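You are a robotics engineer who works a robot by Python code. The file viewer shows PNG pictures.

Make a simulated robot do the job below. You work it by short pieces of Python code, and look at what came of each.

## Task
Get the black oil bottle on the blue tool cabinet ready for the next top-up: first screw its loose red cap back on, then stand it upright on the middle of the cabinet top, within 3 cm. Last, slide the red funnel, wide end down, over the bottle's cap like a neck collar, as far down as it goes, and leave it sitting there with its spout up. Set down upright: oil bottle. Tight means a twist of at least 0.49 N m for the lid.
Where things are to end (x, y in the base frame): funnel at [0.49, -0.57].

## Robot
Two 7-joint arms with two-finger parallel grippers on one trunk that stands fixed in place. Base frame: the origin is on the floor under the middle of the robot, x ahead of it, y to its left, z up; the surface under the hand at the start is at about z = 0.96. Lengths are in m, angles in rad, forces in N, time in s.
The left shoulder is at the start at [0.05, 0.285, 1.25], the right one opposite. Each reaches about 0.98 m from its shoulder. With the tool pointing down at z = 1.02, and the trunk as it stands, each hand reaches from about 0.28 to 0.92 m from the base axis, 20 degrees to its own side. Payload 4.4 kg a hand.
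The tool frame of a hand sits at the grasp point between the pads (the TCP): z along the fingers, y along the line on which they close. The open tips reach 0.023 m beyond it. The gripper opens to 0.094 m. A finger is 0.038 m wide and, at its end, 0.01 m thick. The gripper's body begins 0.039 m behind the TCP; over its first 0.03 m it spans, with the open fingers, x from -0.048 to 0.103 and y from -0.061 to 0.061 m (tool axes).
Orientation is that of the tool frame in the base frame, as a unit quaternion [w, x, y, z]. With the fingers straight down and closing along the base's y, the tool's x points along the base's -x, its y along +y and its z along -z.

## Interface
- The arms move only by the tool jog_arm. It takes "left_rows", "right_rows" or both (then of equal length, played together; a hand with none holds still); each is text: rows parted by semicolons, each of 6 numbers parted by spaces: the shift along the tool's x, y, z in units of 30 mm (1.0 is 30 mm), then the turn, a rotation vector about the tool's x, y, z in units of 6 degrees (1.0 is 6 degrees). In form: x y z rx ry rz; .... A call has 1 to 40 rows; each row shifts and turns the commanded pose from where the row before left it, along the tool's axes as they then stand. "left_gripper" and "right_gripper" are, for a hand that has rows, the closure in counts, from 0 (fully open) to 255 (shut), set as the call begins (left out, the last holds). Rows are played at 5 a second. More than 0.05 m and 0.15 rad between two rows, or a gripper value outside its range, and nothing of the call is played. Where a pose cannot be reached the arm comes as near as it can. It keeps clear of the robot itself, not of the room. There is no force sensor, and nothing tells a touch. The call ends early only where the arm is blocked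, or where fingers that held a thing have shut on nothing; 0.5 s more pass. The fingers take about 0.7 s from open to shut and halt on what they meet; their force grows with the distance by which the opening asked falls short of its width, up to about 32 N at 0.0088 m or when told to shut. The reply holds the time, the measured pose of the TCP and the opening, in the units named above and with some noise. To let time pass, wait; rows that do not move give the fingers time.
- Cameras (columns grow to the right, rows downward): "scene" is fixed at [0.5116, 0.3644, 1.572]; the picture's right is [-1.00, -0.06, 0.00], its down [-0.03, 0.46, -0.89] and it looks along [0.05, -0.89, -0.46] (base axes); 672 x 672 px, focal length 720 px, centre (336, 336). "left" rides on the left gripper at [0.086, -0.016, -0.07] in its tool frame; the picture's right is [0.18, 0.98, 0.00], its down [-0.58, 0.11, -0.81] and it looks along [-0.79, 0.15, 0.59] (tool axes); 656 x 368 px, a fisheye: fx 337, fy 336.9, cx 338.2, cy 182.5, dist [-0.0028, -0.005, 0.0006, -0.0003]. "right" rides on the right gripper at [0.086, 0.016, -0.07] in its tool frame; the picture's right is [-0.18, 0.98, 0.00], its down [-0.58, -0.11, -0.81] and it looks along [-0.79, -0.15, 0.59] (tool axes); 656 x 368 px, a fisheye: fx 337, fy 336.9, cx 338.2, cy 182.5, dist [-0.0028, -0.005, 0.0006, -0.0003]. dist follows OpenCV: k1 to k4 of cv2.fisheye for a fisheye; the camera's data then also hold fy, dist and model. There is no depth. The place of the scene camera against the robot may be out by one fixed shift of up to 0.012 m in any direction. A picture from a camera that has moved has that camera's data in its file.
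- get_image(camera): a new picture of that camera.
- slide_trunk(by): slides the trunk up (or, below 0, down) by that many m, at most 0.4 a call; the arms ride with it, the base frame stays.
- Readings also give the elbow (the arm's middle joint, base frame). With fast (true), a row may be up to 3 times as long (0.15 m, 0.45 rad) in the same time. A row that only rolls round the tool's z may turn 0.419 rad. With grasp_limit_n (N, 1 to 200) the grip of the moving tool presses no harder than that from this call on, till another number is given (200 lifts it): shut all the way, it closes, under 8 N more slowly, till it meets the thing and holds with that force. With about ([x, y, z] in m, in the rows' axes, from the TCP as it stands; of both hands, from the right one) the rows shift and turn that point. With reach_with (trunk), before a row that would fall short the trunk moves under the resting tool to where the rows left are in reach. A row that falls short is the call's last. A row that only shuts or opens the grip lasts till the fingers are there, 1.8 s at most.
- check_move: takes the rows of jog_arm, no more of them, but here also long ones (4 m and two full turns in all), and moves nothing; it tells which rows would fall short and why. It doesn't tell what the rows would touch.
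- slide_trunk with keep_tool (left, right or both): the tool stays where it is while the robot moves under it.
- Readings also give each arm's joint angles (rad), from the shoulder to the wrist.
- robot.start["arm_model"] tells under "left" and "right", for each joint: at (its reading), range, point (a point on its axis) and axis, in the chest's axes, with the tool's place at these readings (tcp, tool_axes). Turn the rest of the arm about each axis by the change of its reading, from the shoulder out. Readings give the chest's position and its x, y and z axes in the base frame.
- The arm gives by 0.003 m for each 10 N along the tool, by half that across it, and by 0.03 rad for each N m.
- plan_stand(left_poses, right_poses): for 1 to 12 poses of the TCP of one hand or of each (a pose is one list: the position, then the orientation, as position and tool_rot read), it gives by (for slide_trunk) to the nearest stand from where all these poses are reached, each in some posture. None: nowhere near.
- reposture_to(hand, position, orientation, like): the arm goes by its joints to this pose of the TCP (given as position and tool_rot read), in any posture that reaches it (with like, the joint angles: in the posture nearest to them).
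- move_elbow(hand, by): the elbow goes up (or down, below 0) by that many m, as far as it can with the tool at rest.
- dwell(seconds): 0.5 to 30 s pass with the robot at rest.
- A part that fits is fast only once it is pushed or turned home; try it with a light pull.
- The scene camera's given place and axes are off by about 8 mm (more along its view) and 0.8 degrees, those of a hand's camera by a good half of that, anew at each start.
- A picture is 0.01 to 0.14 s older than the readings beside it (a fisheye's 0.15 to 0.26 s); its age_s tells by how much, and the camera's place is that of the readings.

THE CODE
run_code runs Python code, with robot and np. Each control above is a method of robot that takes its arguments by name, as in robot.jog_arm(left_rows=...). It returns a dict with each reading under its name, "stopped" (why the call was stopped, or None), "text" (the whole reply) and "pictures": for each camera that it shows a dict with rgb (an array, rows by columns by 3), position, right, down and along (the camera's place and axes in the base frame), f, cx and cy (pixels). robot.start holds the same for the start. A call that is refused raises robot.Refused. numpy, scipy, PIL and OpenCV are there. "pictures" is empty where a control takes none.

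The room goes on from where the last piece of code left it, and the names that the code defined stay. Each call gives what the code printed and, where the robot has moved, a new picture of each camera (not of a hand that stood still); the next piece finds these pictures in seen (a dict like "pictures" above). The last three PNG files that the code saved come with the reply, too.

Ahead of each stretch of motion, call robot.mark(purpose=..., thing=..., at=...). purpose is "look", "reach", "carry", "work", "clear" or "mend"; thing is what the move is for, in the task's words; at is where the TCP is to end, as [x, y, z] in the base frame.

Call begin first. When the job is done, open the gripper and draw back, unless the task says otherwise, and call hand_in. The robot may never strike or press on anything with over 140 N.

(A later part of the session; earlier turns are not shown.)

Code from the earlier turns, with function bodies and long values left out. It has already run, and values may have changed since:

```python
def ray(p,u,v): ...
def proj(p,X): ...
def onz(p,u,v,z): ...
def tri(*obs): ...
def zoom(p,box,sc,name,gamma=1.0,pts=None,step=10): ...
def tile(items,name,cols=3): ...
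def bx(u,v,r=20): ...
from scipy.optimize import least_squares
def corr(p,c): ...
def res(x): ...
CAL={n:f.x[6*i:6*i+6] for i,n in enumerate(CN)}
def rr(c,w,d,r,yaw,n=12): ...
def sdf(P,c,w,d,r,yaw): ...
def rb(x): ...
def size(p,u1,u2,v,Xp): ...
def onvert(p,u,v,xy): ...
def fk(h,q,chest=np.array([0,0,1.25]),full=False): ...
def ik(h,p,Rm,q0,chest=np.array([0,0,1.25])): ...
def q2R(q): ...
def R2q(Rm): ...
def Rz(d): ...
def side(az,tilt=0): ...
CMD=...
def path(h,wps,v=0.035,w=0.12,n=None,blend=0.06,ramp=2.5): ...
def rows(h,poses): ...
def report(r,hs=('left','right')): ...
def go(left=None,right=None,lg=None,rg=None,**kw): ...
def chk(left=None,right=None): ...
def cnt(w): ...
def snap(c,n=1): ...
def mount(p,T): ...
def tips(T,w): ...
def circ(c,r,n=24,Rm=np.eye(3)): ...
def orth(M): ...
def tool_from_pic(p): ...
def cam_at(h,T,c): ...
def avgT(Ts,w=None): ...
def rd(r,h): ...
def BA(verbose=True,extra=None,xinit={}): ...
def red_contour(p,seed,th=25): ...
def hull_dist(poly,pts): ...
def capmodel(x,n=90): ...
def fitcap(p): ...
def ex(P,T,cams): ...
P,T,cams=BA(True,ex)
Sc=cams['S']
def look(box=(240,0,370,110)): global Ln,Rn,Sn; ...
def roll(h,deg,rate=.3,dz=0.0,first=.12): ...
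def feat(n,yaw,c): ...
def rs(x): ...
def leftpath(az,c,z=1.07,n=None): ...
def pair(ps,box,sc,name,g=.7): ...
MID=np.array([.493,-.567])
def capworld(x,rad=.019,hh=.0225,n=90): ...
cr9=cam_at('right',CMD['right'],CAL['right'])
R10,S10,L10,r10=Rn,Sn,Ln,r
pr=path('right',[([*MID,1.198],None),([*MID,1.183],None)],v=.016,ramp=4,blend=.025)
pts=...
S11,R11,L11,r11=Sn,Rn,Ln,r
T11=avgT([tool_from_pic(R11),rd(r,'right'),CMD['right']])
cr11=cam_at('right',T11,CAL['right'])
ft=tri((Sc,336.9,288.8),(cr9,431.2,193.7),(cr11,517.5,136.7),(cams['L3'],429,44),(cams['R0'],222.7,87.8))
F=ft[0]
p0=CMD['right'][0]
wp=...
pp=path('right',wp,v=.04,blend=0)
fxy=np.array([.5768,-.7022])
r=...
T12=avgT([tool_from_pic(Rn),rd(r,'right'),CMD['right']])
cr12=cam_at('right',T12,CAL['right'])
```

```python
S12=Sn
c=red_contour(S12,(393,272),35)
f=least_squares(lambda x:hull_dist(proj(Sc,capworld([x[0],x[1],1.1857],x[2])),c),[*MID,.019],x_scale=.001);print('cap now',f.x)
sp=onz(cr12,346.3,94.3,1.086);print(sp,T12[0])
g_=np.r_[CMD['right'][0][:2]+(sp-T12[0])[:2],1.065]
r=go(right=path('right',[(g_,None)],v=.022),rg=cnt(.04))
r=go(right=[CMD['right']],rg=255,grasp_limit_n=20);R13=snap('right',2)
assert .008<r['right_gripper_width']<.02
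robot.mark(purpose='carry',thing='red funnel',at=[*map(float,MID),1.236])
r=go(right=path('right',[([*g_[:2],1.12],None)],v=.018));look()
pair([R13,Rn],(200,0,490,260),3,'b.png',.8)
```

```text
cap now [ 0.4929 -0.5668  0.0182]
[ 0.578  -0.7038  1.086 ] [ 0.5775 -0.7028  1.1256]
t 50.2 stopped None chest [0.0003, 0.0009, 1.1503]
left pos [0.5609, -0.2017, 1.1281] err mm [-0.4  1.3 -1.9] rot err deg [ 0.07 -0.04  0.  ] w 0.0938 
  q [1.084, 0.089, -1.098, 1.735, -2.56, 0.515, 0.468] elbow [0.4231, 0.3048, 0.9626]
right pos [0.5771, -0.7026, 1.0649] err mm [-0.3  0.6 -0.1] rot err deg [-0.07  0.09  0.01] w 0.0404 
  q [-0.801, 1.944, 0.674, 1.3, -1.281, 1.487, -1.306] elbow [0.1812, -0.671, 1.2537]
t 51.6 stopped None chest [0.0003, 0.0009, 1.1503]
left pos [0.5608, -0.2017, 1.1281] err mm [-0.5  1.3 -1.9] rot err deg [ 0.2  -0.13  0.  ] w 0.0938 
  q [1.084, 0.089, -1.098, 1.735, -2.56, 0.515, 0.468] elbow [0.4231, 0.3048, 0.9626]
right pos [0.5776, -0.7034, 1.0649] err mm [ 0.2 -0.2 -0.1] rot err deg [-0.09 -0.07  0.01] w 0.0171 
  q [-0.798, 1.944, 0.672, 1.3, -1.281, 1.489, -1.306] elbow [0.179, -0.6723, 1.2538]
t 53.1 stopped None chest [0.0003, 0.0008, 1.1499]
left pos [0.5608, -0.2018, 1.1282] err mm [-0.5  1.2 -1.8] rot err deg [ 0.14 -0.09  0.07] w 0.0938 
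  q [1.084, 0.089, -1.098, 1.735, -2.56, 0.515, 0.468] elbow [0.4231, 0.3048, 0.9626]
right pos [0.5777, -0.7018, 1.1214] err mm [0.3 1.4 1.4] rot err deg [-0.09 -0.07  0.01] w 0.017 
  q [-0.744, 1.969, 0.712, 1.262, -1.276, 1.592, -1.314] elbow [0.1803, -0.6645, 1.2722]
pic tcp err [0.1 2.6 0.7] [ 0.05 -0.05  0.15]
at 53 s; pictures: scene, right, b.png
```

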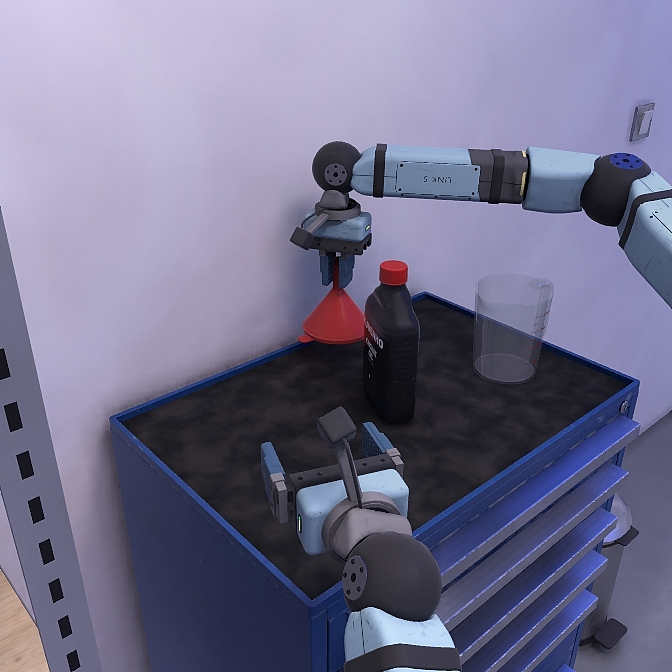

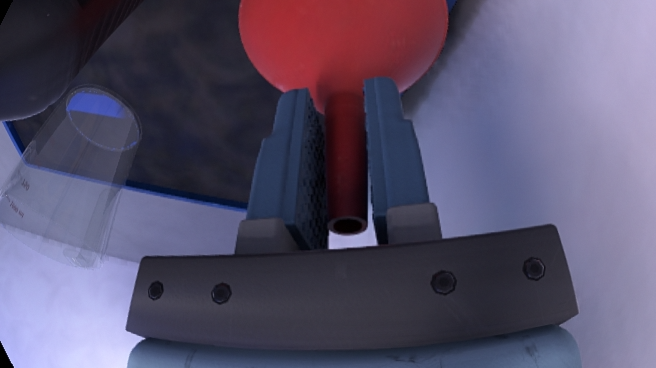

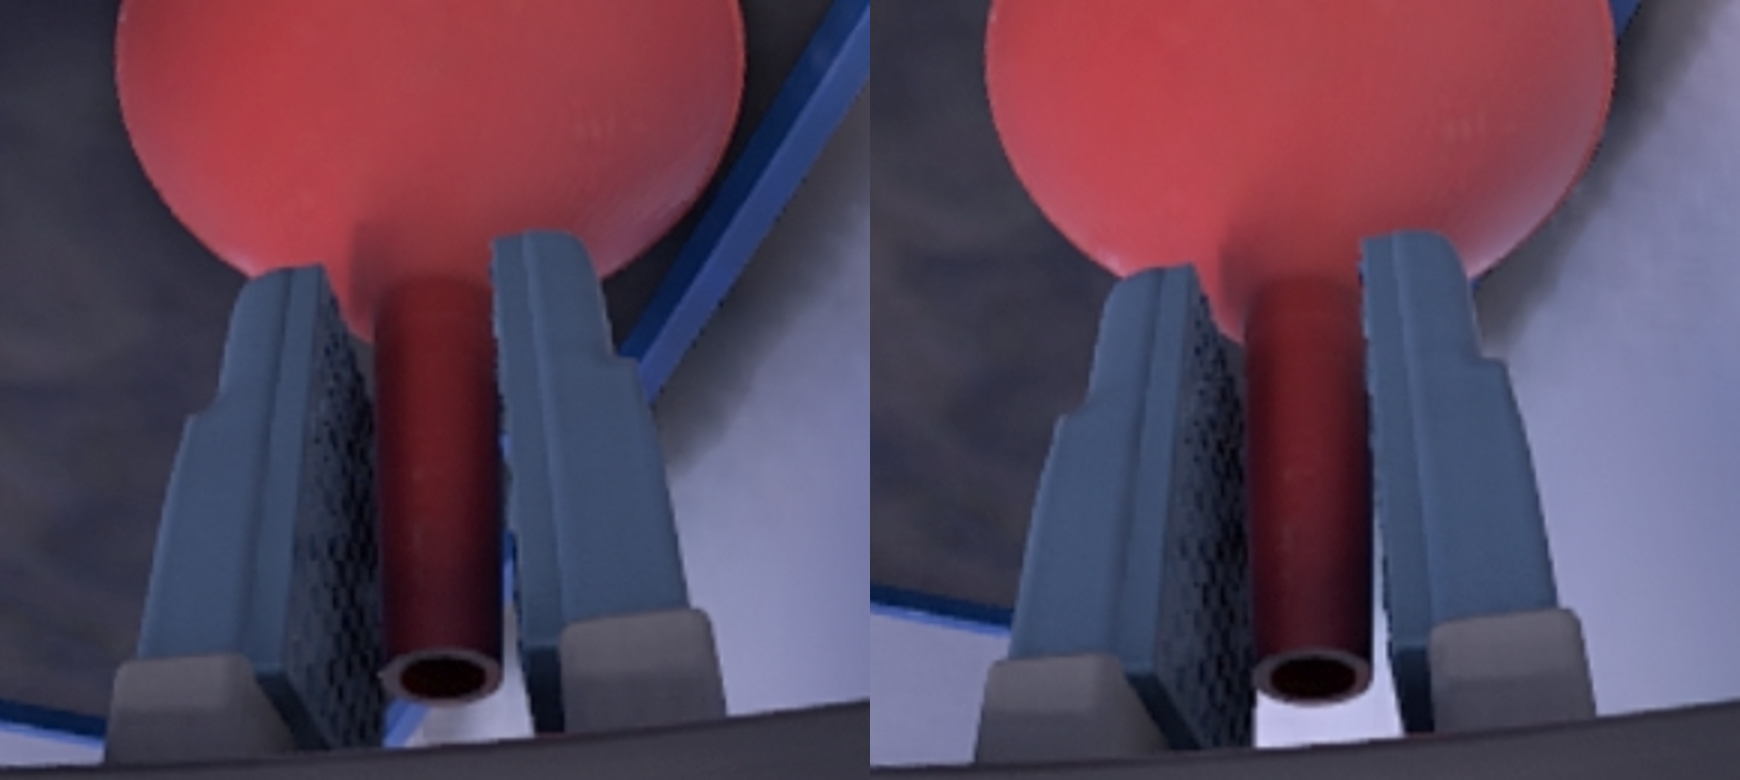

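```python
tx=np.array([.4931,-.5672]);d=(g_[:2]-tx)/np.linalg.norm(g_[:2]-tx)
pr=path('right',[([*g_[:2],1.27],None),([*(tx+d*.11),1.318],None),([*tx,1.318],None),([*tx,1.247],None)],v=.026,ramp=3.5,blend=.03)
for a_,_ in pr:
    dd=np.linalg.norm(a_[:2]-tx);assert dd<.015 or dd>.11 or a_[2]-.105>1.2,(dd,a_)
c=chk(right=pr);assert 'every row' in c['text']
r=go(right=pr);look()
pair([R13,Rn],(200,0,490,260),3,'b.png',.8)
zoom(Sn,(330,190,460,350),8,'a.png',.7,proj(Sc,capworld([*tx,1.1857],n=24)))
```

```text
every row is in reach
t 57.4 stopped None chest [0.0002, 0.0009, 1.1497]
left pos [0.5608, -0.2017, 1.1282] err mm [-0.5  1.3 -1.8] rot err deg [ 0.14 -0.09 -0.16] w 0.0938 
  q [1.084, 0.089, -1.098, 1.735, -2.56, 0.515, 0.468] elbow [0.4231, 0.3048, 0.9626]
right pos [0.4924, -0.567, 1.2459] err mm [-0.7  0.2 -1.1] rot err deg [-0.07  0.09  0.01] w 0.017 
  q [-0.197, 2.051, 0.421, 1.653, -1.082, 1.71, -1.011] elbow [0.1077, -0.6538, 1.3464]
pic tcp err [ 0.6  1.4 -1.5] [-0.1   0.07  0.18]
at 57 s; pictures: scene, right, b.png, a.png
```

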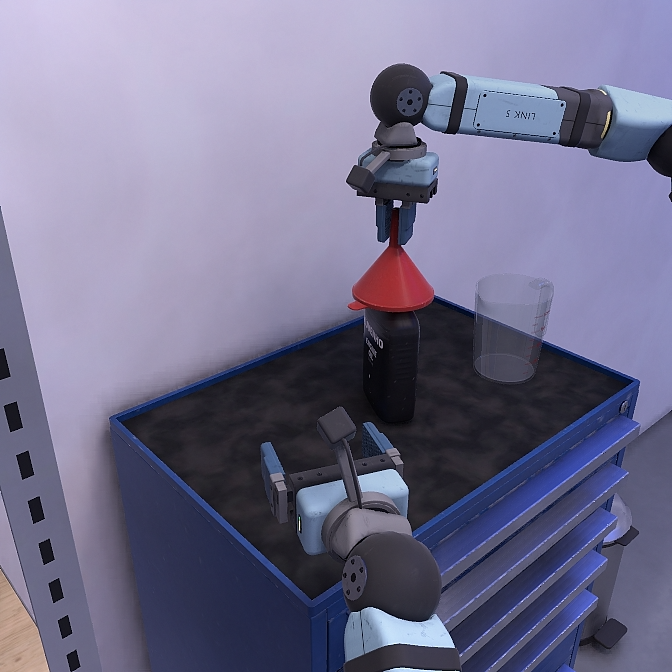

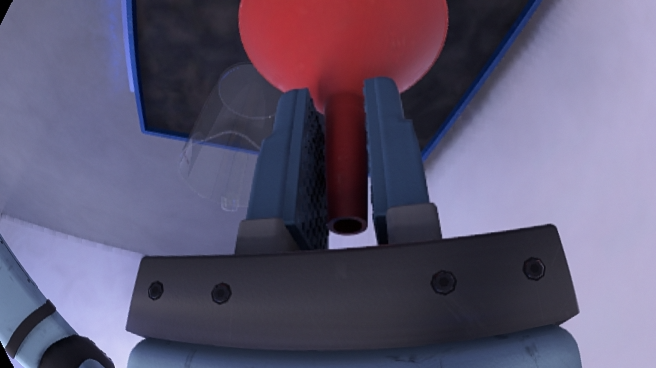

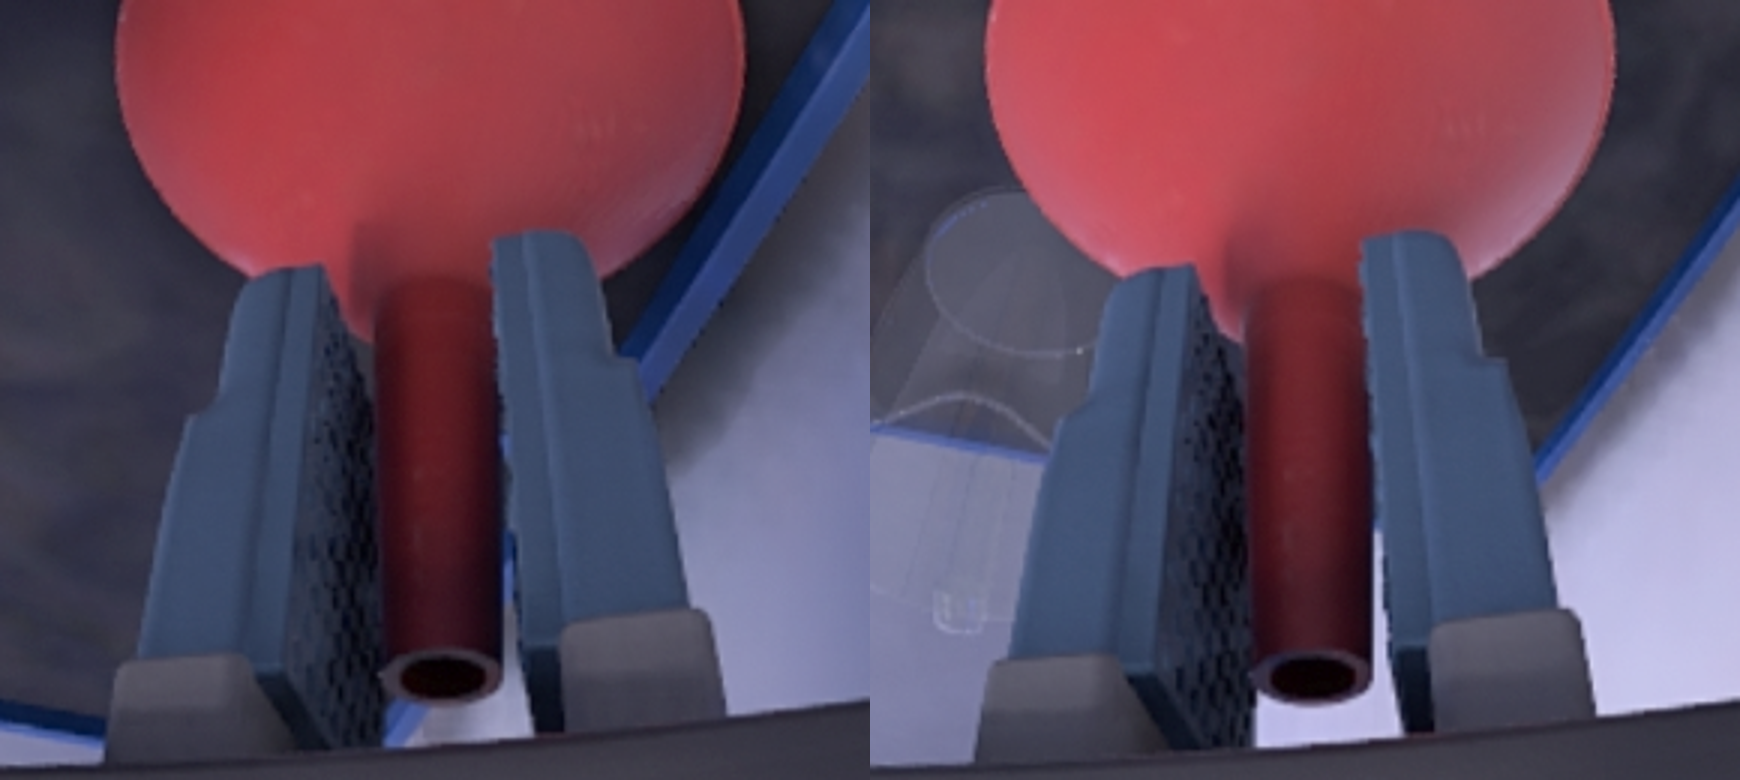

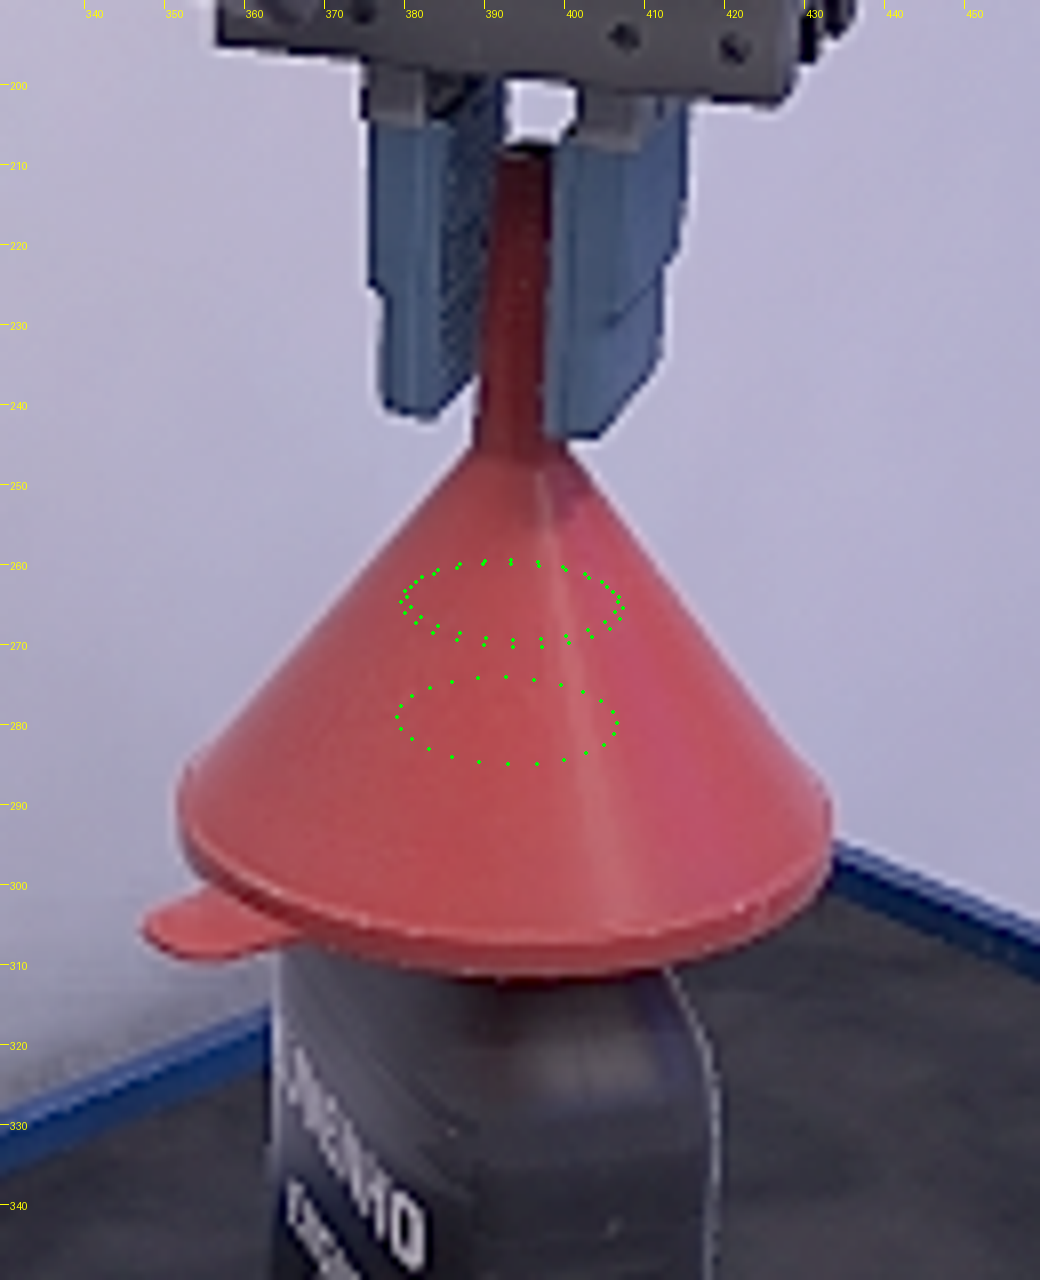

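```python
robot.mark(purpose='work',thing='red funnel',at=[*map(float,tx),1.234])
r=go(right=path('right',[([*tx,1.234],None)],v=.005));look()
pair([R13,Rn],(200,0,490,260),3,'b.png',.8)
zoom(Sn,(330,190,460,350),7,'a.png',.7,proj(Sc,capworld([*tx,1.1857],n=24)))
```

```text
t 58.6 stopped None chest [-0.0015, 0.0008, 1.1511]
left pos [0.5605, -0.2006, 1.1289] err mm [-0.8  2.4 -1.1] rot err deg [ 0.09 -0.16  0.02] w 0.0938 
  q [1.084, 0.089, -1.098, 1.735, -2.56, 0.515, 0.468] elbow [0.4231, 0.3048, 0.9626]
right pos [0.4914, -0.5668, 1.2404] err mm [-1.7  0.4  6.4] rot err deg [-0.02 -0.16  0.07] w 0.017 
  q [-0.199, 2.042, 0.414, 1.665, -1.091, 1.696, -1.005] elbow [0.109, -0.6552, 1.3395]
pic tcp err [0.6 2.3 5.4] [-0.11 -0.15  0.06]
at 59 s; pictures: scene, right, left, b.png, a.png
```

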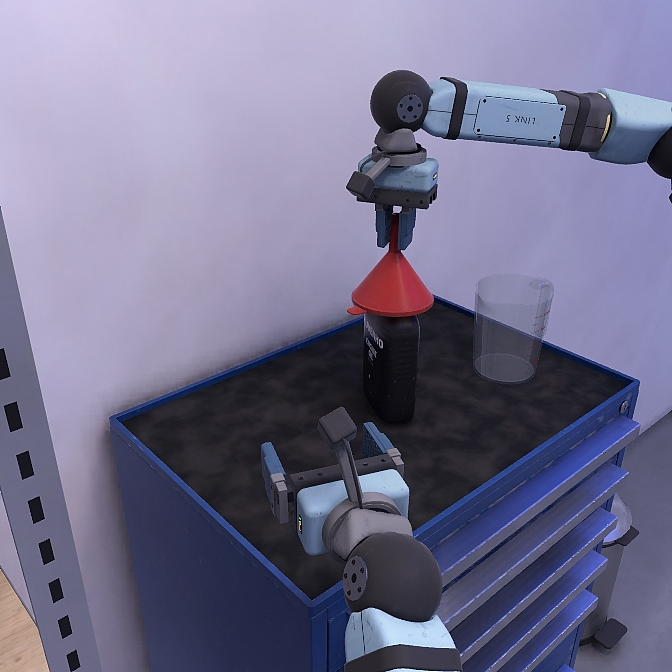

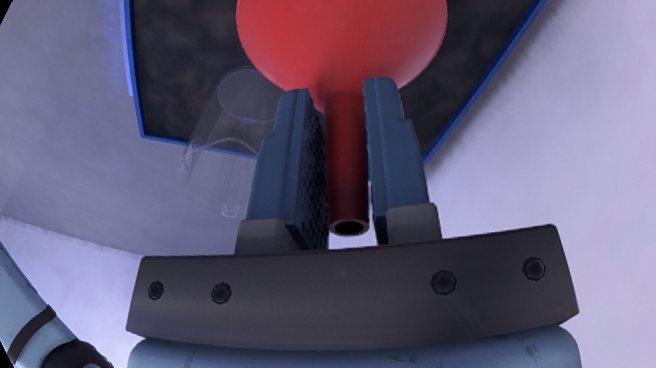

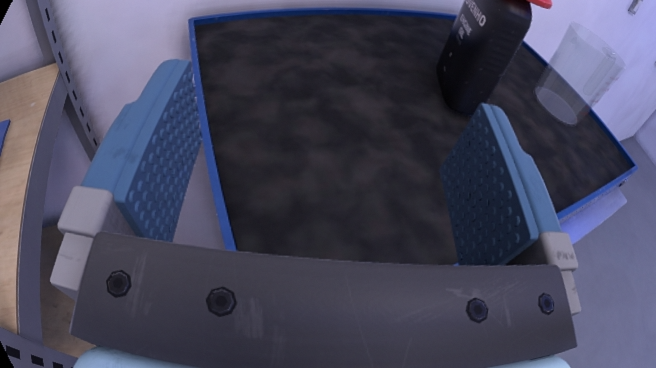

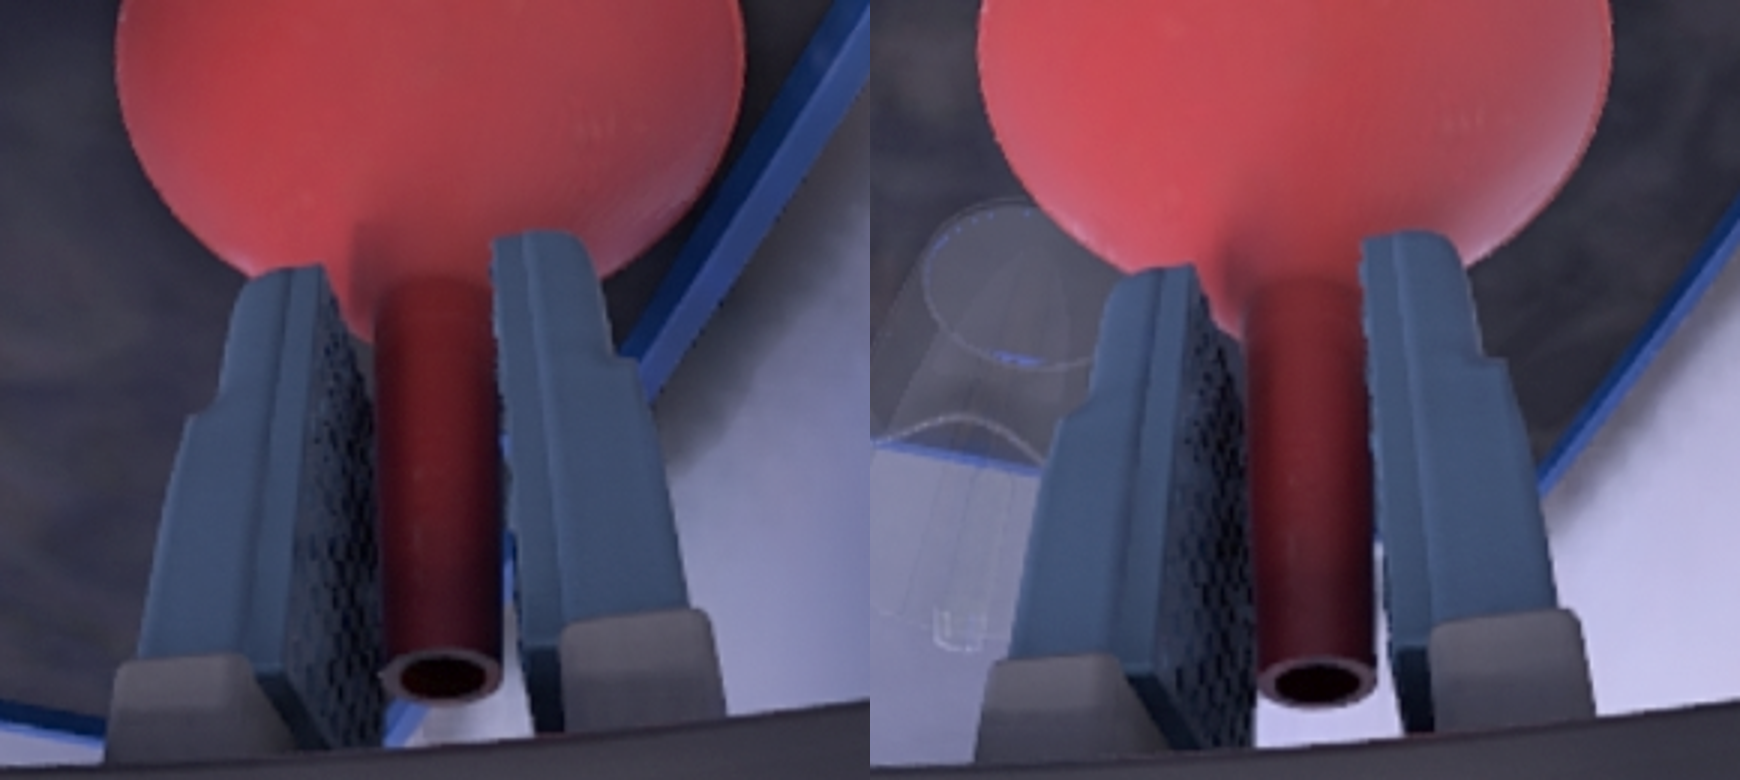

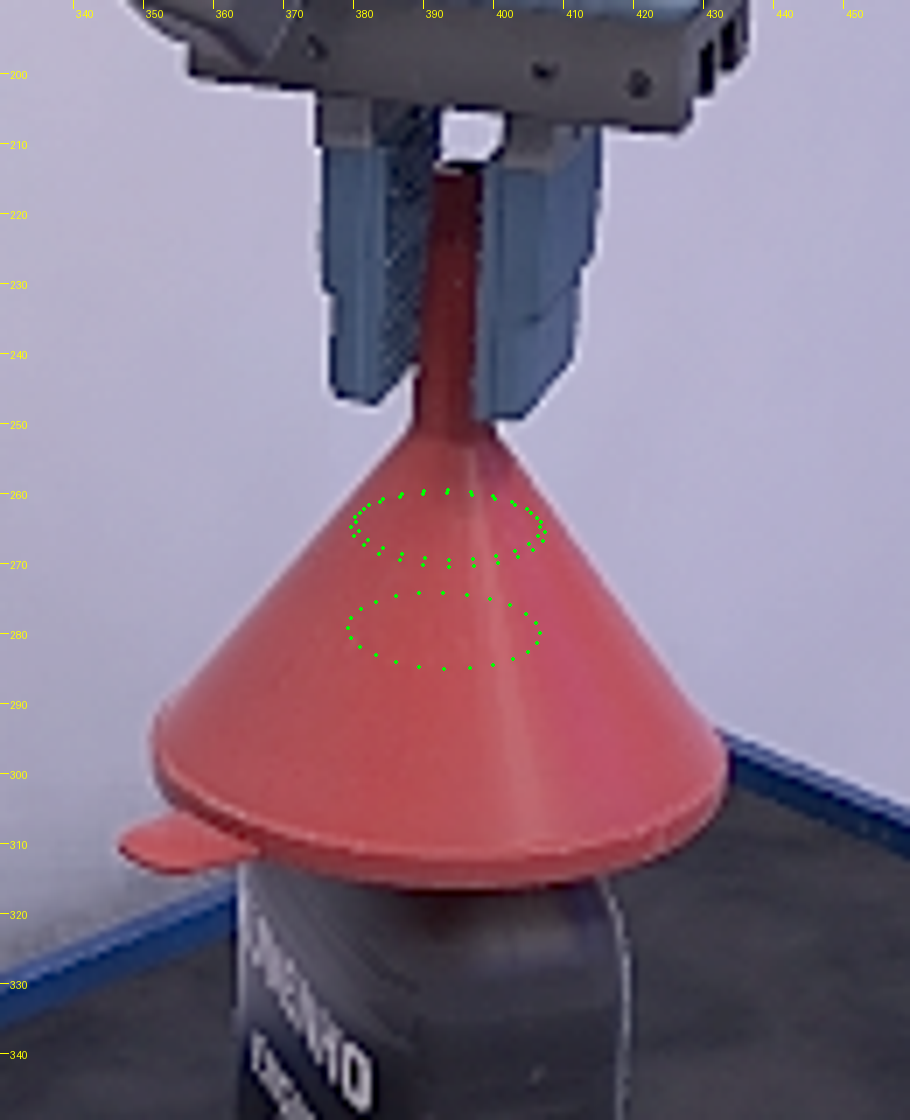

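```python
end=np.array([.52,-.45,1.335])
c=chk(right=path('right',[([*tx,1.305],None),(end,None)],v=.028));assert 'every row' in c['text']
robot.mark(purpose='clear',thing='red funnel',at=[float(v) for v in end])
r=go(right=[(np.r_[tx,1.2395],CMD['right'][1])],rg=cnt(.07),grasp_limit_n=200)
if r['right_gripper_width']<.045: r=go(right=[CMD['right']])
assert r['right_gripper_width']>.045
r=go(right=path('right',[([*tx,1.305],None),(end,None)],v=.028));look()
Te=avgT([tool_from_pic(Rn),rd(r,'right'),CMD['right']]);cre=cam_at('right',Te,CAL['right'])
pts=np.vstack([circ([*tx,1.261],.0055,8),circ([*tx,1.142],.057),np.c_[rr(MID,.114,.057,.02,np.radians(-71)),np.full(48,.963)]])
zoom(Sn,(320,190,570,440),5,'a.png',.7,proj(Sc,pts));zoom(Rn,(230,0,470,260),4,'b.png',.7,proj(cre,pts[:32]))
```

```text
every row is in reach
t 59.4 stopped None chest [-0.001, 0.0003, 1.1509]
left pos [0.561, -0.2011, 1.1286] err mm [-0.3  1.9 -1.4] rot err deg [ 0.16 -0.2  -0.04] w 0.0938 
  q [1.084, 0.089, -1.098, 1.735, -2.56, 0.515, 0.468] elbow [0.4231, 0.3048, 0.9626]
right pos [0.493, -0.5686, 1.2407] err mm [-0.1 -1.4  1.2] rot err deg [ 0.07 -0.09  0.07] w 0.0701 
  q [-0.197, 2.042, 0.414, 1.663, -1.089, 1.698, -1.005] elbow [0.106, -0.6567, 1.3405]
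t 61.8 stopped None chest [-0.001, 0.0003, 1.1516]
left pos [0.561, -0.2011, 1.1285] err mm [-0.3  1.9 -1.5] rot err deg [ 0.14 -0.09 -0.16] w 0.0938 
  q [1.082, 0.089, -1.098, 1.735, -2.56, 0.515, 0.468] elbow [0.4231, 0.3048, 0.9626]
right pos [0.5191, -0.4496, 1.335] err mm [-0.9  0.4  0. ] rot err deg [0.   0.   0.01] w 0.0701 
  q [-0.286, 2.316, 0.578, 1.581, -0.852, 1.712, -0.883] elbow [0.1503, -0.587, 1.4263]
pic tcp err [-0.5  1.2 -0.4] [-0.04 -0.11 -0.02]
at 62 s; pictures: scene, right, left, a.png, b.png
```

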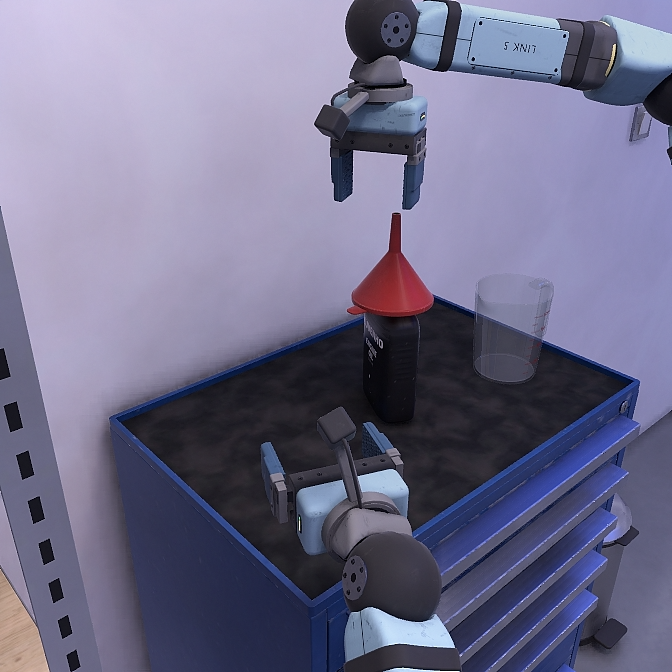

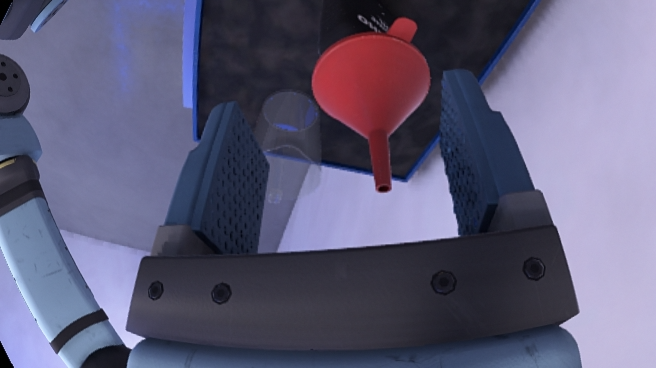

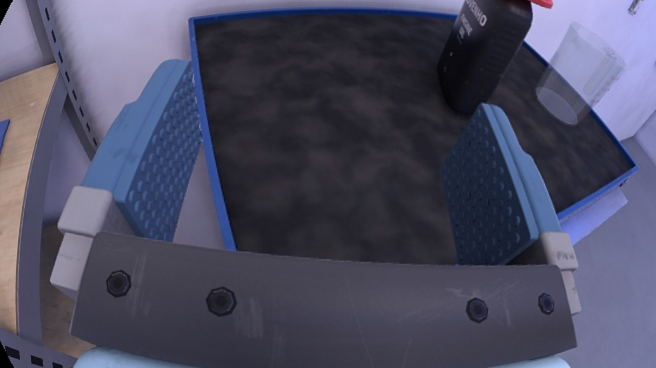

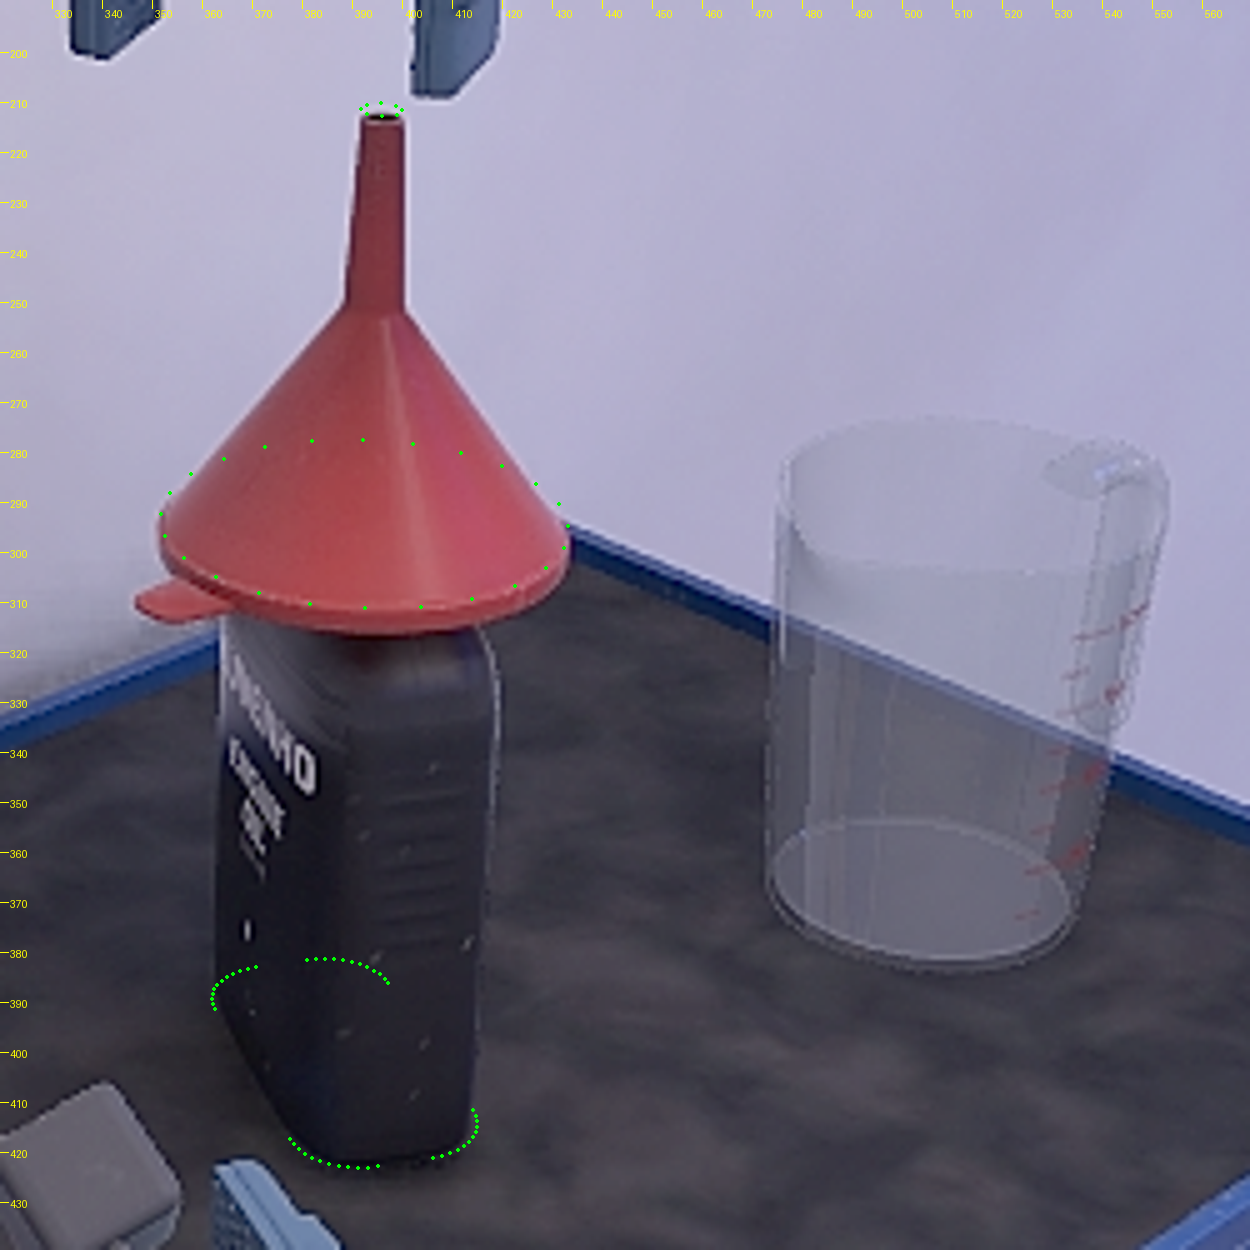

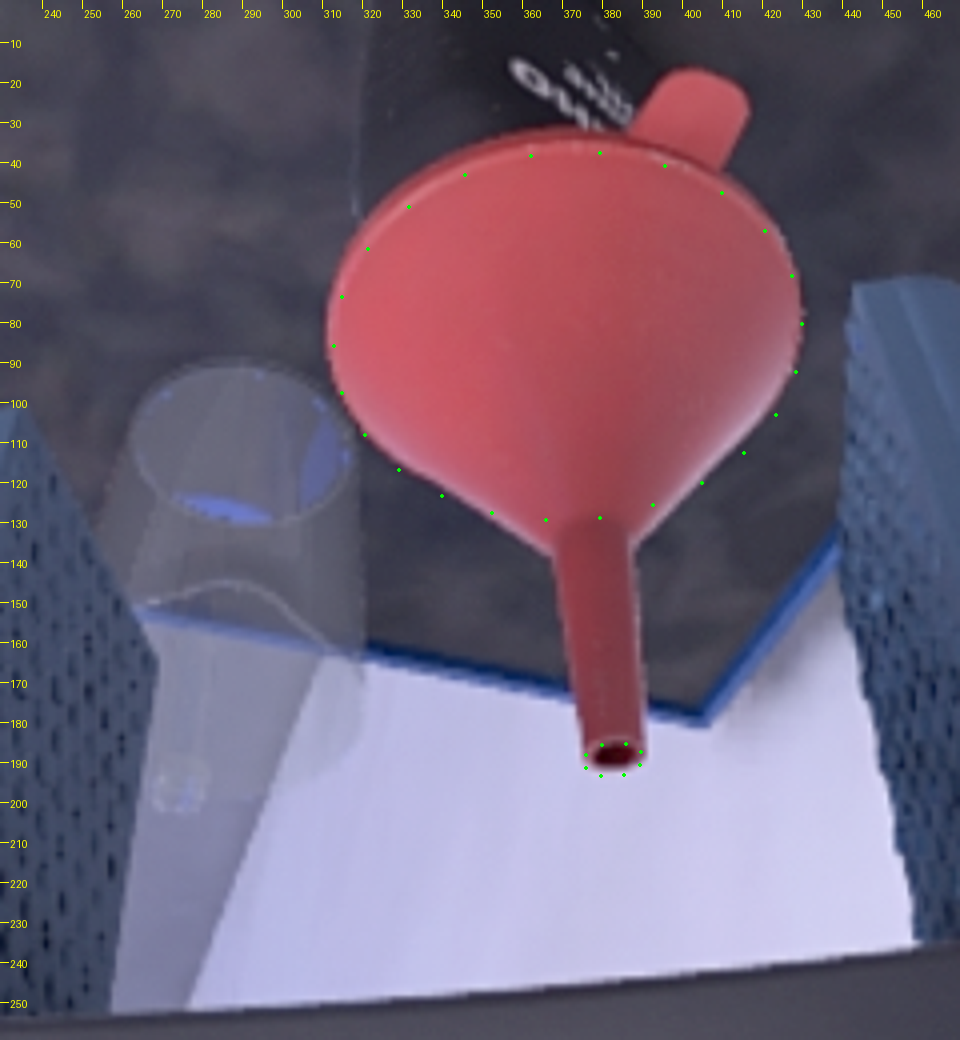

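Request:
hand_in()

```text
Handed in.
```

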